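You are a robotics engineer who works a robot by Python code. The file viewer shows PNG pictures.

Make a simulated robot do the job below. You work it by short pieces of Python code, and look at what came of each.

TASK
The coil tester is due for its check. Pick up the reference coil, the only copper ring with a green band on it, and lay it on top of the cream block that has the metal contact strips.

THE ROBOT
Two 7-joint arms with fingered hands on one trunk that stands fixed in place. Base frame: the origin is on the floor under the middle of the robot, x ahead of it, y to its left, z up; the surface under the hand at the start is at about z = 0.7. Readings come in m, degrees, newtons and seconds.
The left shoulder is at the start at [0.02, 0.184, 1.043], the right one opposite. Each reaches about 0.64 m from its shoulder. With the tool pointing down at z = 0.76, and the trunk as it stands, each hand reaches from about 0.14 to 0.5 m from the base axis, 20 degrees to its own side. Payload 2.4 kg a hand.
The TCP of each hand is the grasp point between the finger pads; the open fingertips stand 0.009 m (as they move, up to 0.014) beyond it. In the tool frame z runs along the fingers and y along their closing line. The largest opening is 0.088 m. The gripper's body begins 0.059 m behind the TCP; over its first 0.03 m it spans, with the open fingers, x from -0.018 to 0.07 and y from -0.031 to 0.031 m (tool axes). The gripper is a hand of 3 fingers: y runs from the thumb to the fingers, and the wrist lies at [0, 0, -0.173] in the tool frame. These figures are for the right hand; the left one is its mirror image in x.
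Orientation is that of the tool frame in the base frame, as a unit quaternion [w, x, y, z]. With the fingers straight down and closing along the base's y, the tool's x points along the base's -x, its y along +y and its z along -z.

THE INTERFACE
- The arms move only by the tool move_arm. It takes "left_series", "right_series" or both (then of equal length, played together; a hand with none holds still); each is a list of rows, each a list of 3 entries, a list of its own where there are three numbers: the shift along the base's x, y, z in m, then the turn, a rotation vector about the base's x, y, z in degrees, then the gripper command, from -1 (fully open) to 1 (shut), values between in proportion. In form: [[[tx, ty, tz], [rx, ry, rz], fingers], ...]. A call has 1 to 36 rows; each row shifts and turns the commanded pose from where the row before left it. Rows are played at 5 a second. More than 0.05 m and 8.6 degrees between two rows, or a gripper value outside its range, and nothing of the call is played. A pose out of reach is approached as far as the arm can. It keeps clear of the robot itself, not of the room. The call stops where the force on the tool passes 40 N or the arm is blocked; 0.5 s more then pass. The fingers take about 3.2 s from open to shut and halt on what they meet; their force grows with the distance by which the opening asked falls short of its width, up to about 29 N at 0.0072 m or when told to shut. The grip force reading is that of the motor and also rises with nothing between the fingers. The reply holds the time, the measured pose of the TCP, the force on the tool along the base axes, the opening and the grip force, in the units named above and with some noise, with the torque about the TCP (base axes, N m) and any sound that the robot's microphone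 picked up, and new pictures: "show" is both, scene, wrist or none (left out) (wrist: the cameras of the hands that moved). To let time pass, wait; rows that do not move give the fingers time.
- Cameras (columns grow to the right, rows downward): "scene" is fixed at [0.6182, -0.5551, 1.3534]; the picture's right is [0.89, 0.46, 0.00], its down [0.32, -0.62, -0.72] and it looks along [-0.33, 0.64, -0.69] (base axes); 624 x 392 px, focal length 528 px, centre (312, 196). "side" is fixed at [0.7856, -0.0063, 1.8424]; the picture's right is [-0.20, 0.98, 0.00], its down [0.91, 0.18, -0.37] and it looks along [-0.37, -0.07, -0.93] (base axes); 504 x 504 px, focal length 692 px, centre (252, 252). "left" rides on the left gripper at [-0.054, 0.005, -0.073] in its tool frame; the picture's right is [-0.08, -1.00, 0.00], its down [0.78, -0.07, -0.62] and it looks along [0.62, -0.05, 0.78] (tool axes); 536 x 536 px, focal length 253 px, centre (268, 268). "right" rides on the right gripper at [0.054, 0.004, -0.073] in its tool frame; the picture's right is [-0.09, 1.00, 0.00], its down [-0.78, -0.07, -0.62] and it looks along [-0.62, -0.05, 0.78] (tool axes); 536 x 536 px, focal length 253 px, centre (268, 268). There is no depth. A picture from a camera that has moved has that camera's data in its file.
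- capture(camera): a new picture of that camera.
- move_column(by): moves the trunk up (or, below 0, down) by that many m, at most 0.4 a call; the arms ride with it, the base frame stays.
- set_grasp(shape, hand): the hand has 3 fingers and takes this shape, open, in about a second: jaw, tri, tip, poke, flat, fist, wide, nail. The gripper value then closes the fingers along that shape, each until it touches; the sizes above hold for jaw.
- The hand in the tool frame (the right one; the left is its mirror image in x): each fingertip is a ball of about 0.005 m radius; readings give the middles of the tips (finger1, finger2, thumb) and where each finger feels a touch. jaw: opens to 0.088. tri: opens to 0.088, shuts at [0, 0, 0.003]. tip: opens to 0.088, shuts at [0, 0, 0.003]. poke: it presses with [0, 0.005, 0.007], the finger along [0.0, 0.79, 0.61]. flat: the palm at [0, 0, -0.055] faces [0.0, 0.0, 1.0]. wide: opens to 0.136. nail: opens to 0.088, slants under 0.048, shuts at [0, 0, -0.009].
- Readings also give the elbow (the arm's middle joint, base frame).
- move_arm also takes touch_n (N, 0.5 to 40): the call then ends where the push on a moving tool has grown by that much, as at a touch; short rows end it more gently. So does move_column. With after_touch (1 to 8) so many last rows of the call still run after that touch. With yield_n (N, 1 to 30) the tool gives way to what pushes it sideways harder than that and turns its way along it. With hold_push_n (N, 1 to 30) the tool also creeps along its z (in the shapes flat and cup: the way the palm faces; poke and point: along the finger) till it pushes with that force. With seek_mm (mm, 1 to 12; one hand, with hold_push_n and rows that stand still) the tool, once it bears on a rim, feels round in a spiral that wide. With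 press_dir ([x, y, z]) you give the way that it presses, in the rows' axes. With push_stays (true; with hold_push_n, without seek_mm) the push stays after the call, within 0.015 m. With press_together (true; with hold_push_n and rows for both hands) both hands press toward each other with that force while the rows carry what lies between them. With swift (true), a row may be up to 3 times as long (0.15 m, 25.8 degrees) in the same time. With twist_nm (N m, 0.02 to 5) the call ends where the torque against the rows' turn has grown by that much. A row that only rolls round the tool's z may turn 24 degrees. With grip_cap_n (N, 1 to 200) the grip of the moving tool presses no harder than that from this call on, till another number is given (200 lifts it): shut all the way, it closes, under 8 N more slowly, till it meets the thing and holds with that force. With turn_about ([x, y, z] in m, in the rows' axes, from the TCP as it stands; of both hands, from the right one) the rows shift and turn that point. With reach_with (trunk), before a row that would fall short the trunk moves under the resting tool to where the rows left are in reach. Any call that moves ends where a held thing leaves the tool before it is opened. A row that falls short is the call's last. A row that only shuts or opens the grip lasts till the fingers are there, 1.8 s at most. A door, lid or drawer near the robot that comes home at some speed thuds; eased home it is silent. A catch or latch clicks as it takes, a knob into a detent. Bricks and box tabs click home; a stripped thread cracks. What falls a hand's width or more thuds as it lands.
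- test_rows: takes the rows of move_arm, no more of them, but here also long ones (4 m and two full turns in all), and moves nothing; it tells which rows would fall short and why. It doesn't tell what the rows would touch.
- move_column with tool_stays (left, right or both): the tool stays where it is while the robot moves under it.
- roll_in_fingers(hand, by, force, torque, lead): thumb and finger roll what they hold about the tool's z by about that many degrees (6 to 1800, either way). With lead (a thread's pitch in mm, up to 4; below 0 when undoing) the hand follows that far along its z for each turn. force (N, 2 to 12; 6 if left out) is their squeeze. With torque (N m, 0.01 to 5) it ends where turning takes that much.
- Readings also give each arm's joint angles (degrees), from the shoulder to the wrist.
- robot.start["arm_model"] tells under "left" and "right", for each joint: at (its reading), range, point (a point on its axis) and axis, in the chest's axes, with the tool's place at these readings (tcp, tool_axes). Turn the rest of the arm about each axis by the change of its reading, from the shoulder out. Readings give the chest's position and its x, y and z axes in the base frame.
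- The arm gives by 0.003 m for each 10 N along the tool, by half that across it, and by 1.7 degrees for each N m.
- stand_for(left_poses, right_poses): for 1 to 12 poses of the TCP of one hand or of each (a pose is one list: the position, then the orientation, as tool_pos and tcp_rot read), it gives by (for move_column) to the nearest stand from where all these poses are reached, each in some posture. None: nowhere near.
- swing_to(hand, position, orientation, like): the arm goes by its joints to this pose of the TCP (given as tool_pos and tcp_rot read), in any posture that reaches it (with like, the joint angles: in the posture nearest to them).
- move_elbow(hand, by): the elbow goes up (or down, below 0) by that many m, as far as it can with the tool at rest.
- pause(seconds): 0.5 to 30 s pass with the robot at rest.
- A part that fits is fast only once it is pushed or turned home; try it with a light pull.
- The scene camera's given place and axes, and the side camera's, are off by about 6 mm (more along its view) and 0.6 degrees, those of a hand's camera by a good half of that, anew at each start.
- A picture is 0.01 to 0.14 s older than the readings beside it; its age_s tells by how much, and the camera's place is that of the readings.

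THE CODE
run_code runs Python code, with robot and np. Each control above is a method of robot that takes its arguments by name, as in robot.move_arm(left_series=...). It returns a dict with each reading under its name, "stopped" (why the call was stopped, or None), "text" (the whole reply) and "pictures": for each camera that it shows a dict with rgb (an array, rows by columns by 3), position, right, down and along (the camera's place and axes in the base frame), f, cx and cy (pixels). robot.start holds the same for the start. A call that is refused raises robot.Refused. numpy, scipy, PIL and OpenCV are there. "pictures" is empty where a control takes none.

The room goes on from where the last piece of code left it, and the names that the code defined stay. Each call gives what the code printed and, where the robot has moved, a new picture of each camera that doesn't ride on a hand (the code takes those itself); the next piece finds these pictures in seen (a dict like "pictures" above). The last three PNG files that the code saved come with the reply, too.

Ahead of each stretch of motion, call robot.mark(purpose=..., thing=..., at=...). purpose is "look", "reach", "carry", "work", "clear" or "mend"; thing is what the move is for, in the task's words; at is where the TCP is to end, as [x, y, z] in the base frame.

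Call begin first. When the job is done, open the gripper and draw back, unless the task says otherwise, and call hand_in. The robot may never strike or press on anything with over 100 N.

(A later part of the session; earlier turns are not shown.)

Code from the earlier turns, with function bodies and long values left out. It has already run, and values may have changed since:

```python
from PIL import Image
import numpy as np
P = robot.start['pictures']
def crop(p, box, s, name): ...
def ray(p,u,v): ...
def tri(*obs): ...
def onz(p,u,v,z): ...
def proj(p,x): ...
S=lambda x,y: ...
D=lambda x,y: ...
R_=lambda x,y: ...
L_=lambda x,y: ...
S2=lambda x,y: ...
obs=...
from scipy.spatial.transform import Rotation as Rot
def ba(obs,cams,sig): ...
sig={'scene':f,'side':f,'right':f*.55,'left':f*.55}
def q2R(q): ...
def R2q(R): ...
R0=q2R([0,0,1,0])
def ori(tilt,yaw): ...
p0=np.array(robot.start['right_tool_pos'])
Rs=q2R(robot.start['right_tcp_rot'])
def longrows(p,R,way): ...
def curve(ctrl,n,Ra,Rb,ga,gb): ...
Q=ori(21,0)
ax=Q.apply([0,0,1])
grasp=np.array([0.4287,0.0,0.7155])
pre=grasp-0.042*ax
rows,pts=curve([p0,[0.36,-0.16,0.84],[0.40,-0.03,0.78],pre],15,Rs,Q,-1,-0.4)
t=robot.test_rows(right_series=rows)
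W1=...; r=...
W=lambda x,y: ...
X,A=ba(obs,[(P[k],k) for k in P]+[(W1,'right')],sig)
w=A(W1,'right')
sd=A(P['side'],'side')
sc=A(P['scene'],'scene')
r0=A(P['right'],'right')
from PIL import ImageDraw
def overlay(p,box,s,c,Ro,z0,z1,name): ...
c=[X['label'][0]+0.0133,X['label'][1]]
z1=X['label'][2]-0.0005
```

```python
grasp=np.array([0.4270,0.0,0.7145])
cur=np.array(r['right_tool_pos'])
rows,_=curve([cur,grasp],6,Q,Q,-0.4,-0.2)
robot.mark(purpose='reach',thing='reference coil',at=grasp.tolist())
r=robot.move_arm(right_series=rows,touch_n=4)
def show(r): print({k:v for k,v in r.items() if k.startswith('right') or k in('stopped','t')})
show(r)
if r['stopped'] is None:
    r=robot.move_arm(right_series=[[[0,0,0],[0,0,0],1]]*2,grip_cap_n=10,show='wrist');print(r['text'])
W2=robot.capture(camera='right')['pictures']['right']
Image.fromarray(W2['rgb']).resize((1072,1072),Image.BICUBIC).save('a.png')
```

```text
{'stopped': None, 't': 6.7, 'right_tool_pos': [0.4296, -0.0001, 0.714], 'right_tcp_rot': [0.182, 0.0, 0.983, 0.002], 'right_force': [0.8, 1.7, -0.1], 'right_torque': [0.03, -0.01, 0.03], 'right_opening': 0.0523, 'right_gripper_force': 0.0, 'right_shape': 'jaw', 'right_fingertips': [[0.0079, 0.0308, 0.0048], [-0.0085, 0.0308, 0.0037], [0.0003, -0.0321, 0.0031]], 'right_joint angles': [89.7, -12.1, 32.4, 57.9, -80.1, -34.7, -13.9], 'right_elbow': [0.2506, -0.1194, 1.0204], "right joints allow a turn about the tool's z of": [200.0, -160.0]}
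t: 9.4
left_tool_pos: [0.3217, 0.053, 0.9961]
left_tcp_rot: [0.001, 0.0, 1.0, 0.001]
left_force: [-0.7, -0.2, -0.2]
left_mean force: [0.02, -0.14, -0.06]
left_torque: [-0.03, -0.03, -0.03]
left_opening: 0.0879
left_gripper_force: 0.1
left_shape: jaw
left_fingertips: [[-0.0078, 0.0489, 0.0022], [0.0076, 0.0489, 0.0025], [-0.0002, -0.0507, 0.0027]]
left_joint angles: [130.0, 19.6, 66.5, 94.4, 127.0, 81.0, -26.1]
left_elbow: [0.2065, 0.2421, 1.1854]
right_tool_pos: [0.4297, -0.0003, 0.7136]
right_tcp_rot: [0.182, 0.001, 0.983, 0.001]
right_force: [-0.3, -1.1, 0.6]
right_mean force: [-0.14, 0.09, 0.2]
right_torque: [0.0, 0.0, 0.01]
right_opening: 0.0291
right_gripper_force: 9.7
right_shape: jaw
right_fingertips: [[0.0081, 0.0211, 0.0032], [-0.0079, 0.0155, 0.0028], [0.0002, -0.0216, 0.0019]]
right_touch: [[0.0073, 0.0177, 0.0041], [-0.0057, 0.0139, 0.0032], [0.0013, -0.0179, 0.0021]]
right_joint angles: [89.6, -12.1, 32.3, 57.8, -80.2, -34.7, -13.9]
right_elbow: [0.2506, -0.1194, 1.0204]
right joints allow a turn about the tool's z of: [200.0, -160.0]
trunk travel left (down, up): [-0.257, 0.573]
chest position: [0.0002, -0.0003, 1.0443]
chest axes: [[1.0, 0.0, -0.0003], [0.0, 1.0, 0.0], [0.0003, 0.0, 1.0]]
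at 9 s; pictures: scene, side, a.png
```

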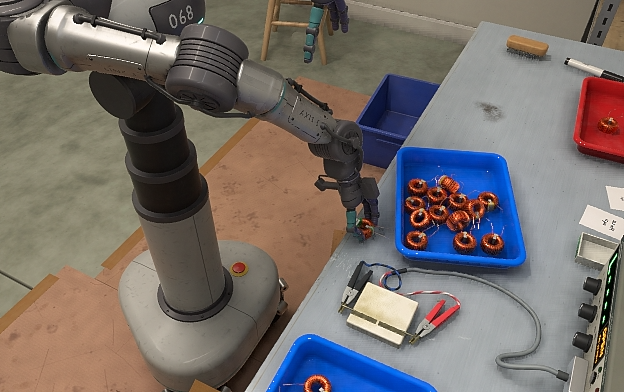

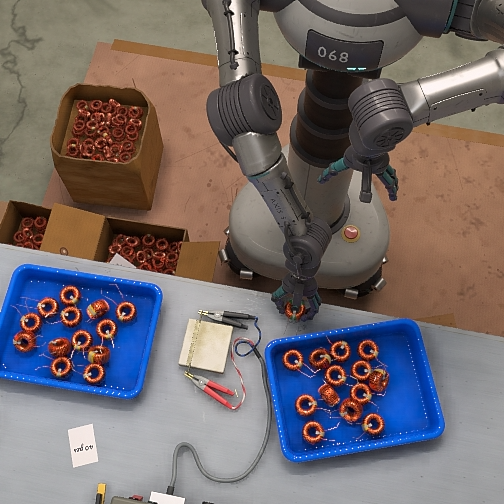

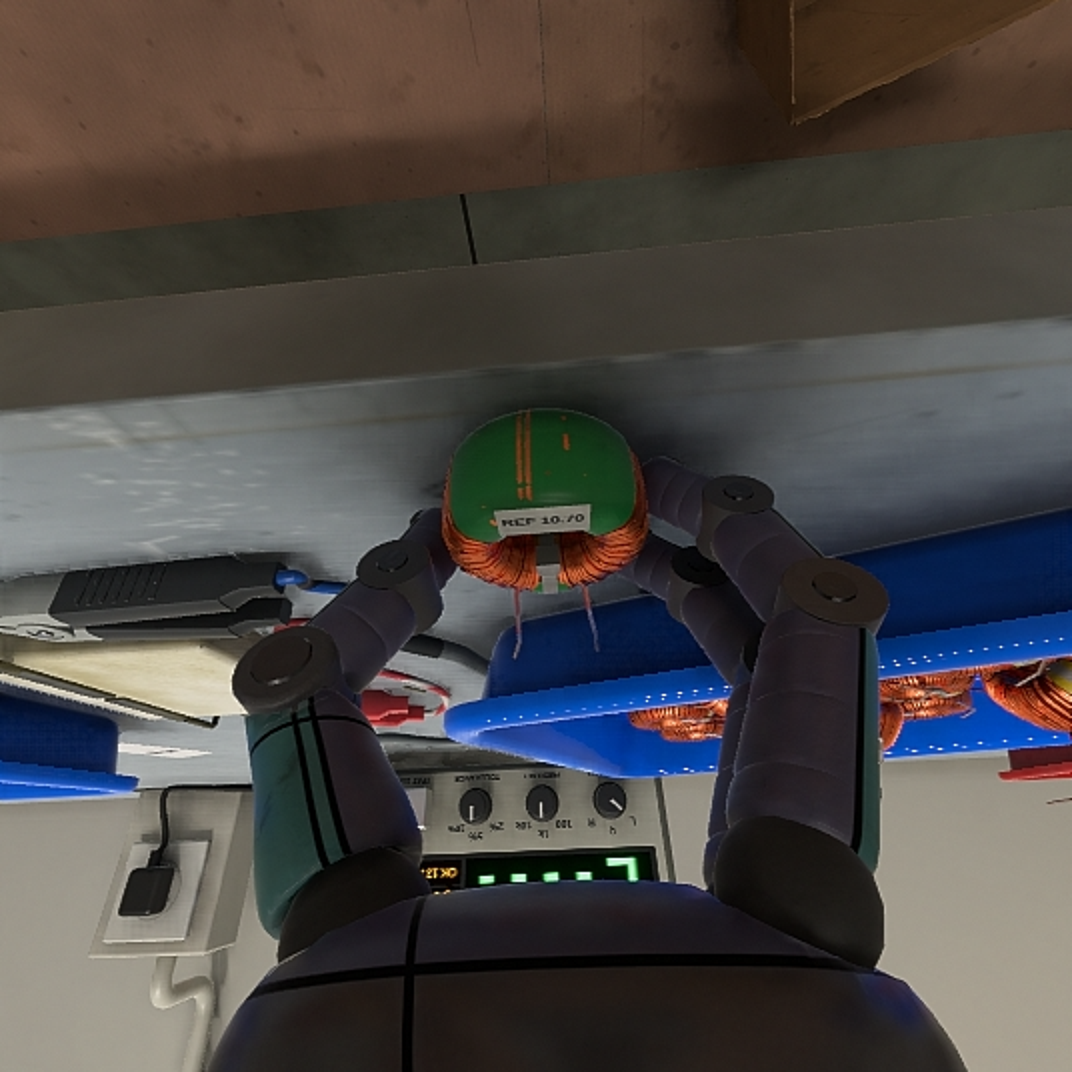

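```python
cur=np.array(r['right_tool_pos'])
place=np.array([0.513,-0.130,0.7285]); above=place+[0,0,0.013]
rows,pts=curve([cur,cur+[-0.004,0,0.085],[0.50,-0.135,0.795],above],13,Q,Q,1,1)
print(pts.round(3))
t=robot.test_rows(right_series=rows+[[[0,0,-0.019],[0,0,0],1]]);print(t['text'])
if 'every row is in reach' in t['text']:
    robot.mark(purpose='carry',thing='reference coil',at=place.tolist())
    r=robot.move_arm(right_series=rows);show(r)
    W3=robot.capture(camera='right')['pictures']['right']
    Image.fromarray(W3['rgb']).resize((1072,1072),Image.BICUBIC).save('a.png')
```

```text
[[ 0.43  -0.     0.714]
 [ 0.43  -0.     0.717]
 [ 0.43  -0.001  0.727]
 [ 0.431 -0.006  0.741]
 [ 0.436 -0.016  0.756]
 [ 0.445 -0.031  0.768]
 [ 0.455 -0.051  0.776]
 [ 0.467 -0.071  0.78 ]
 [ 0.48  -0.091  0.779]
 [ 0.491 -0.108  0.773]
 [ 0.501 -0.121  0.765]
 [ 0.509 -0.129  0.754]
 [ 0.512 -0.13   0.745]
 [ 0.513 -0.13   0.742]]
every row is in reach
right fingertips at the last pose, as now bent (base frame): [[0.506, -0.109, 0.717], [0.521, -0.114, 0.722], [0.513, -0.151, 0.72]]
{'stopped': None, 't': 12.2, 'right_tool_pos': [0.5113, -0.1301, 0.7399], 'right_tcp_rot': [0.181, -0.001, 0.983, 0.002], 'right_force': [0.1, 0.4, -0.3], 'right_torque': [0.03, -0.02, 0.0], 'right_opening': 0.029, 'right_gripper_force': 9.8, 'right_shape': 'jaw', 'right_fingertips': [[0.0081, 0.0211, 0.0032], [-0.0079, 0.0155, 0.0028], [0.0002, -0.0216, 0.0019]], 'right_touch': [[0.007, 0.018, 0.0045], [-0.0066, 0.0135, 0.0033], [0.0004, -0.018, 0.0018]], 'right_joint angles': [82.5, 4.6, 45.9, 33.0, -65.2, -41.7, -61.1], 'right_elbow': [0.257, -0.186, 0.9923], "right joints allow a turn about the tool's z of": [240.0, -110.0]}
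at 12 s; pictures: scene, side, a.png
```

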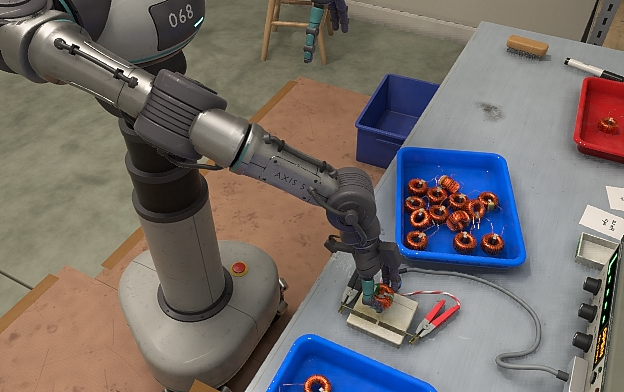

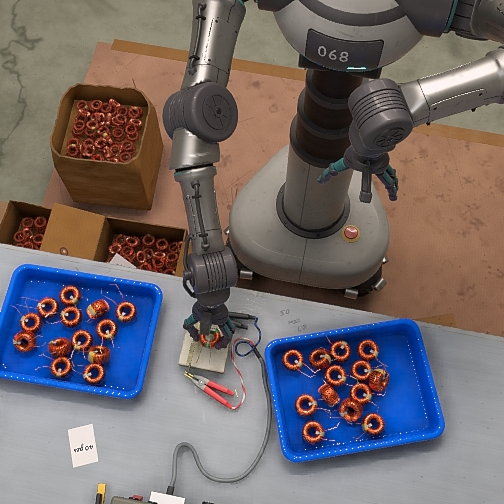

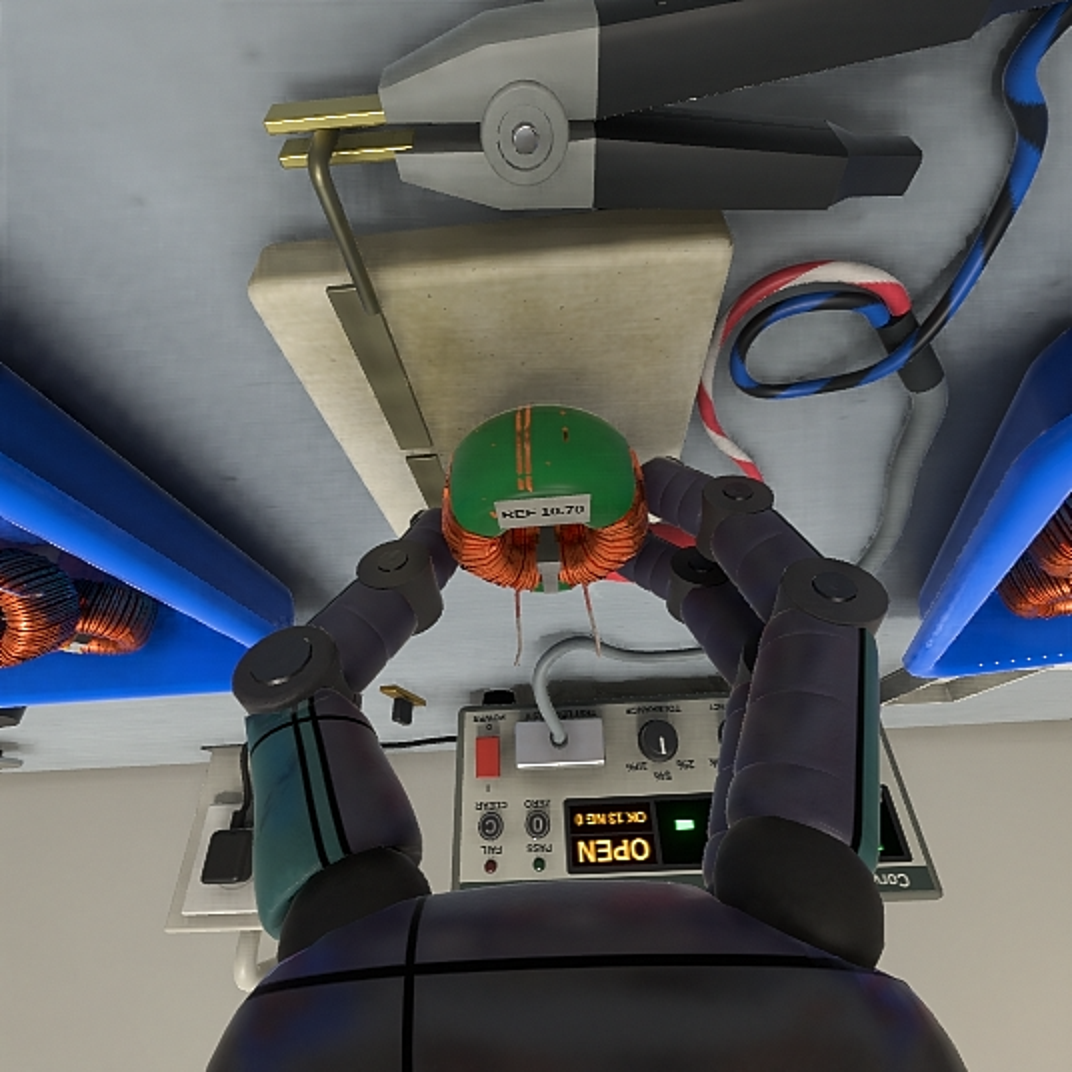

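```python
rows=[[[0.001,0.0007,-0.004],[0,0,0],1],[[0.001,0.0005,-0.003],[0,0,0],1],[[0,0,-0.002],[0,0,0],1]]+[[[0,0,-0.0013],[0,0,0],1]]*7
robot.mark(purpose='carry',thing='reference coil',at=[0.513,-0.129,0.728])
r=robot.move_arm(right_series=rows,touch_n=2.5);print(r['text'])
W4=robot.capture(camera='right')['pictures']['right']
Image.fromarray(W4['rgb']).resize((1072,1072),Image.BICUBIC).save('a.png')
```

```text
t: 14.6
left_tool_pos: [0.3216, 0.053, 0.9961]
left_tcp_rot: [0.001, 0.0, 1.0, 0.001]
left_force: [0.2, 0.0, 0.6]
left_torque: [-0.01, -0.02, -0.02]
left_opening: 0.0879
left_gripper_force: 0.0
left_shape: jaw
left_fingertips: [[-0.0078, 0.0489, 0.0022], [0.0076, 0.0489, 0.0025], [-0.0002, -0.0507, 0.0027]]
left_joint angles: [129.9, 19.6, 66.4, 94.7, 126.8, 80.8, -26.0]
left_elbow: [0.2061, 0.2401, 1.1887]
right_tool_pos: [0.5135, -0.1285, 0.7277]
right_tcp_rot: [0.181, -0.001, 0.983, 0.002]
right_force: [0.7, -0.2, 1.0]
right_torque: [0.02, 0.01, -0.02]
right_opening: 0.0291
right_gripper_force: 10.5
right_shape: jaw
right_fingertips: [[0.0081, 0.0211, 0.0032], [-0.0079, 0.0155, 0.0028], [0.0002, -0.0216, 0.0019]]
right_touch: [[0.0072, 0.0175, 0.0048], [-0.0067, 0.0137, 0.0034], [0.001, -0.0177, 0.0022]]
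right_joint angles: [74.9, -1.0, 49.6, 16.0, -61.6, -45.0, -71.4]
right_elbow: [0.2455, -0.1615, 0.9658]
right joints allow a turn about the tool's z of: [250.0, -100.0]
trunk travel left (down, up): [-0.257, 0.573]
chest position: [-0.002, 0.0009, 1.0471]
chest axes: [[1.0, 0.0, -0.0002], [0.0, 1.0, 0.0], [0.0002, 0.0, 1.0]]
stopped in row 9 (right hand): the force on the tool changed by as much as was asked; the commanded pose now lies on the row's line, as far along as the tool got
at 15 s; pictures: scene, side, a.png
```

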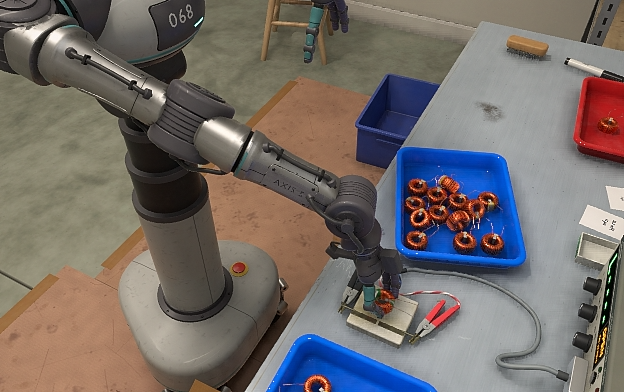

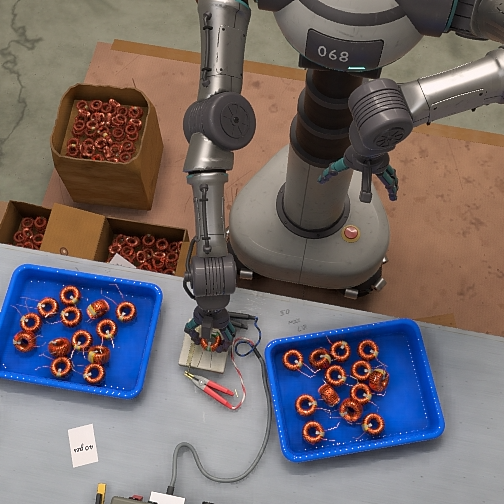

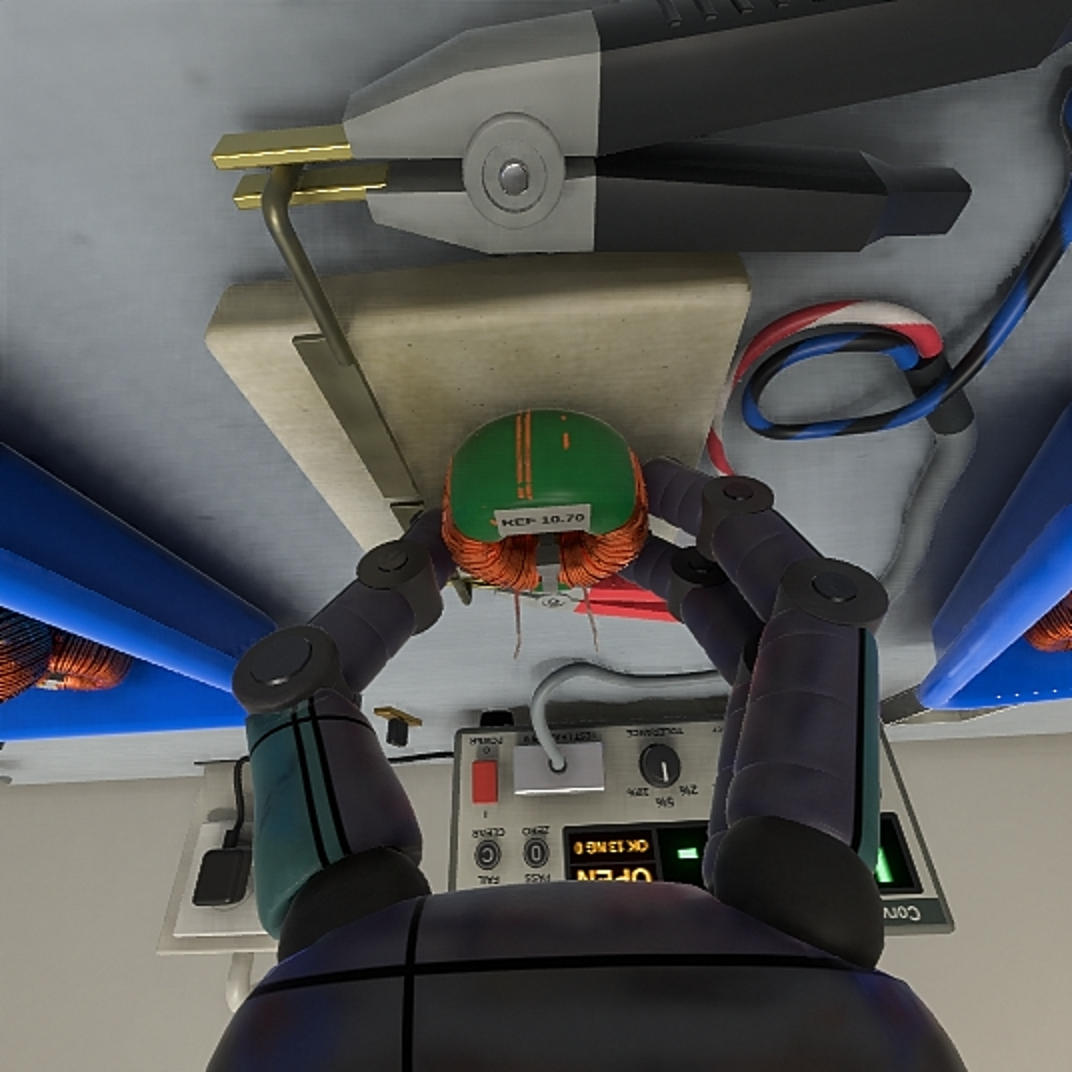

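```python
cur=np.array(r['right_tool_pos']); end=np.array([0.42,-0.17,0.86])
robot.mark(purpose='clear',thing='reference coil',at=end.tolist())
r=robot.move_arm(right_series=[[[0,0,0],[0,0,0],-0.2]]);show(r)
if r['right_opening']>0.045:
    rows,pts=curve([cur,cur+[-0.015,0,0.08],end],9,Q,Q,-0.2,-1)
    r=robot.move_arm(right_series=rows);show(r)
F={k:robot.capture(camera=k)['pictures'][k] for k in('scene','side','right')}
crop(F['scene'], (320,200,480,360), 6, 'a.png')
crop(F['side'], (165,280,325,420), 6, 'b.png')
Image.fromarray(F['right']['rgb']).resize((1072,1072),Image.BICUBIC).save('c.png')
```

```text
{'stopped': None, 't': 15.9, 'right_tool_pos': [0.5139, -0.1282, 0.7278], 'right_tcp_rot': [0.183, 0.0, 0.983, 0.001], 'right_force': [0.0, 0.2, 0.7], 'right_mean force': [0.08, -0.21, 0.33], 'right_torque': [0.0, 0.01, -0.01], 'right_opening': 0.0512, 'right_gripper_force': 0.2, 'right_shape': 'jaw', 'right_fingertips': [[0.0083, 0.0313, 0.0034], [-0.0085, 0.0307, 0.0041], [-0.0003, -0.032, 0.0028]], 'right_joint angles': [74.6, -1.4, 49.7, 15.2, -61.5, -45.1, -71.7], 'right_elbow': [0.2449, -0.1579, 0.9653], "right joints allow a turn about the tool's z of": [250.0, -100.0]}
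{'stopped': None, 't': 18.2, 'right_tool_pos': [0.4216, -0.1719, 0.8592], 'right_tcp_rot': [0.183, 0.0, 0.983, 0.001], 'right_force': [0.2, -1.1, -0.1], 'right_torque': [-0.02, 0.01, 0.06], 'right_opening': 0.0878, 'right_gripper_force': 0.1, 'right_shape': 'jaw', 'right_fingertips': [[0.0081, 0.0492, 0.0035], [-0.0076, 0.0493, 0.0038], [0.0011, -0.0497, 0.0033]], 'right_joint angles': [125.6, 24.1, 28.4, 98.5, -78.7, -34.0, -29.4], 'right_elbow': [0.2163, -0.2696, 1.1551], "right joints allow a turn about the tool's z of": [310.0, -140.0]}
at 18 s; pictures: scene, side, a.png, b.png, c.png
```

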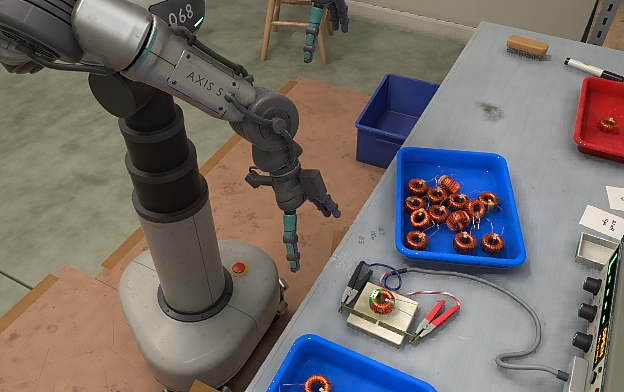

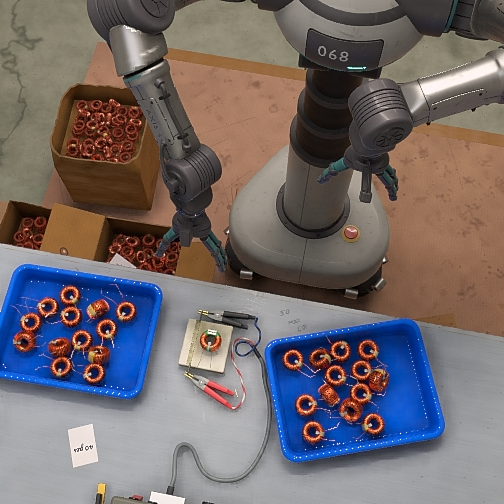

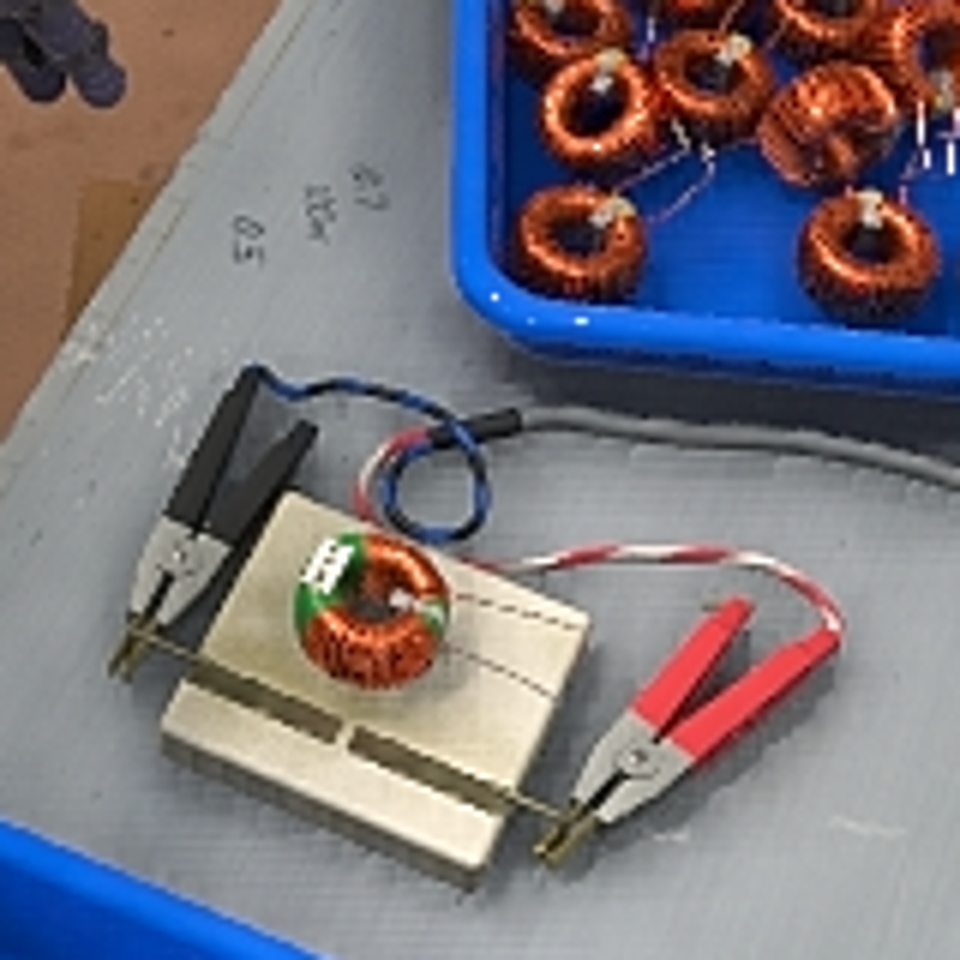

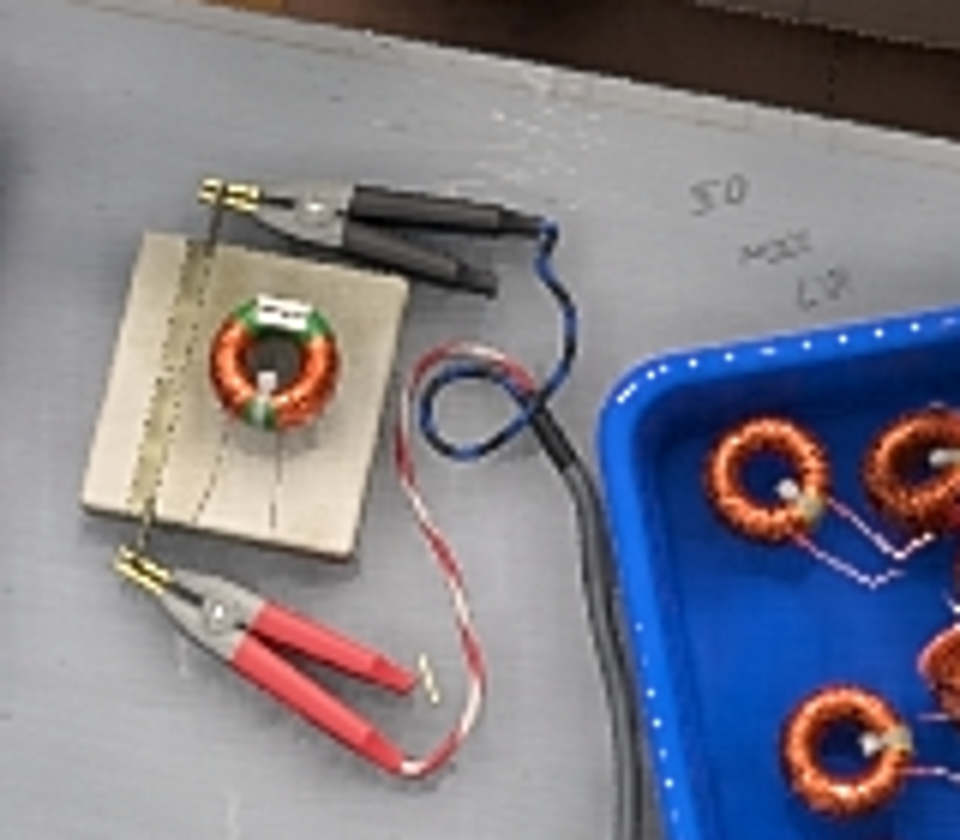

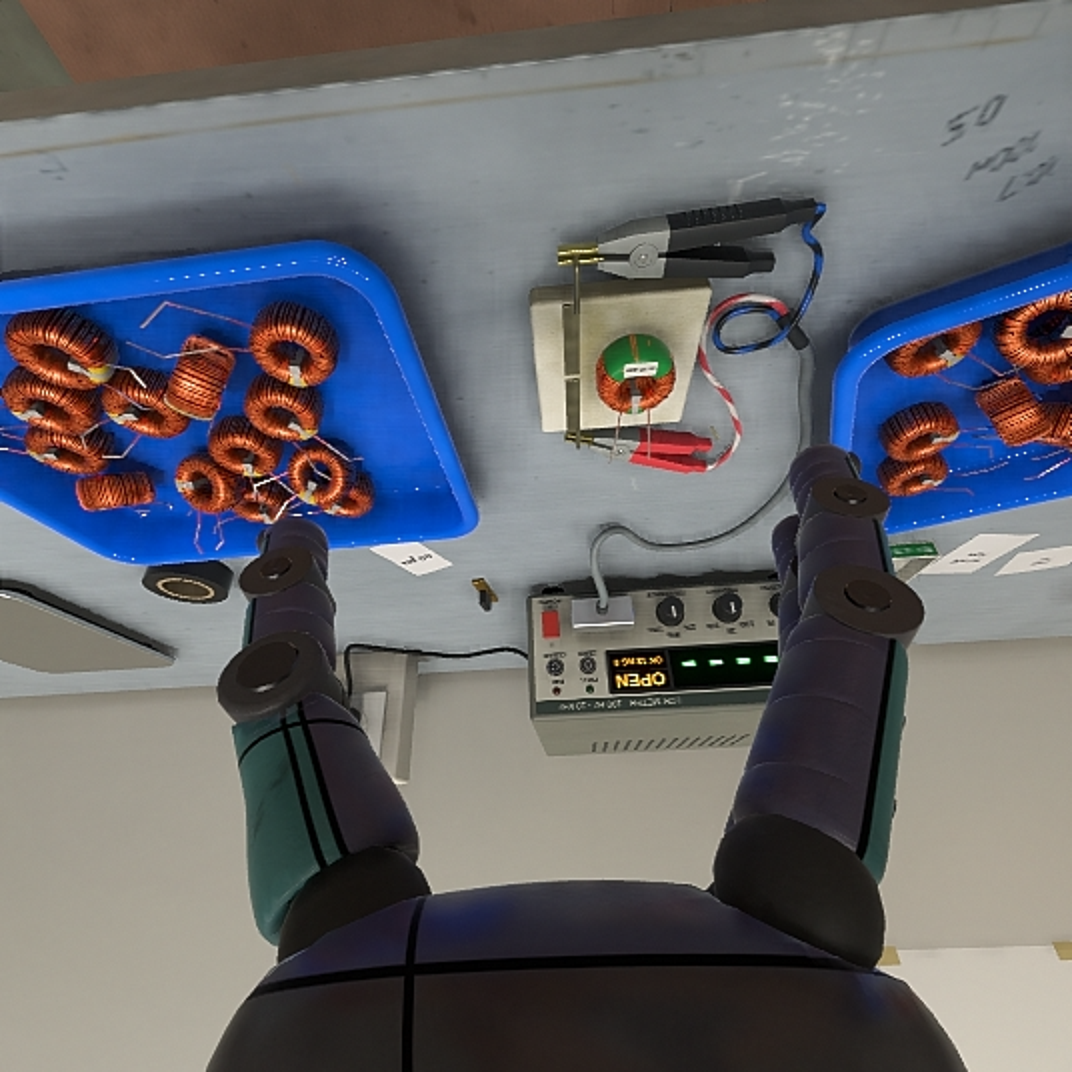

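Request:
hand_in()

```text
Handed in.
```

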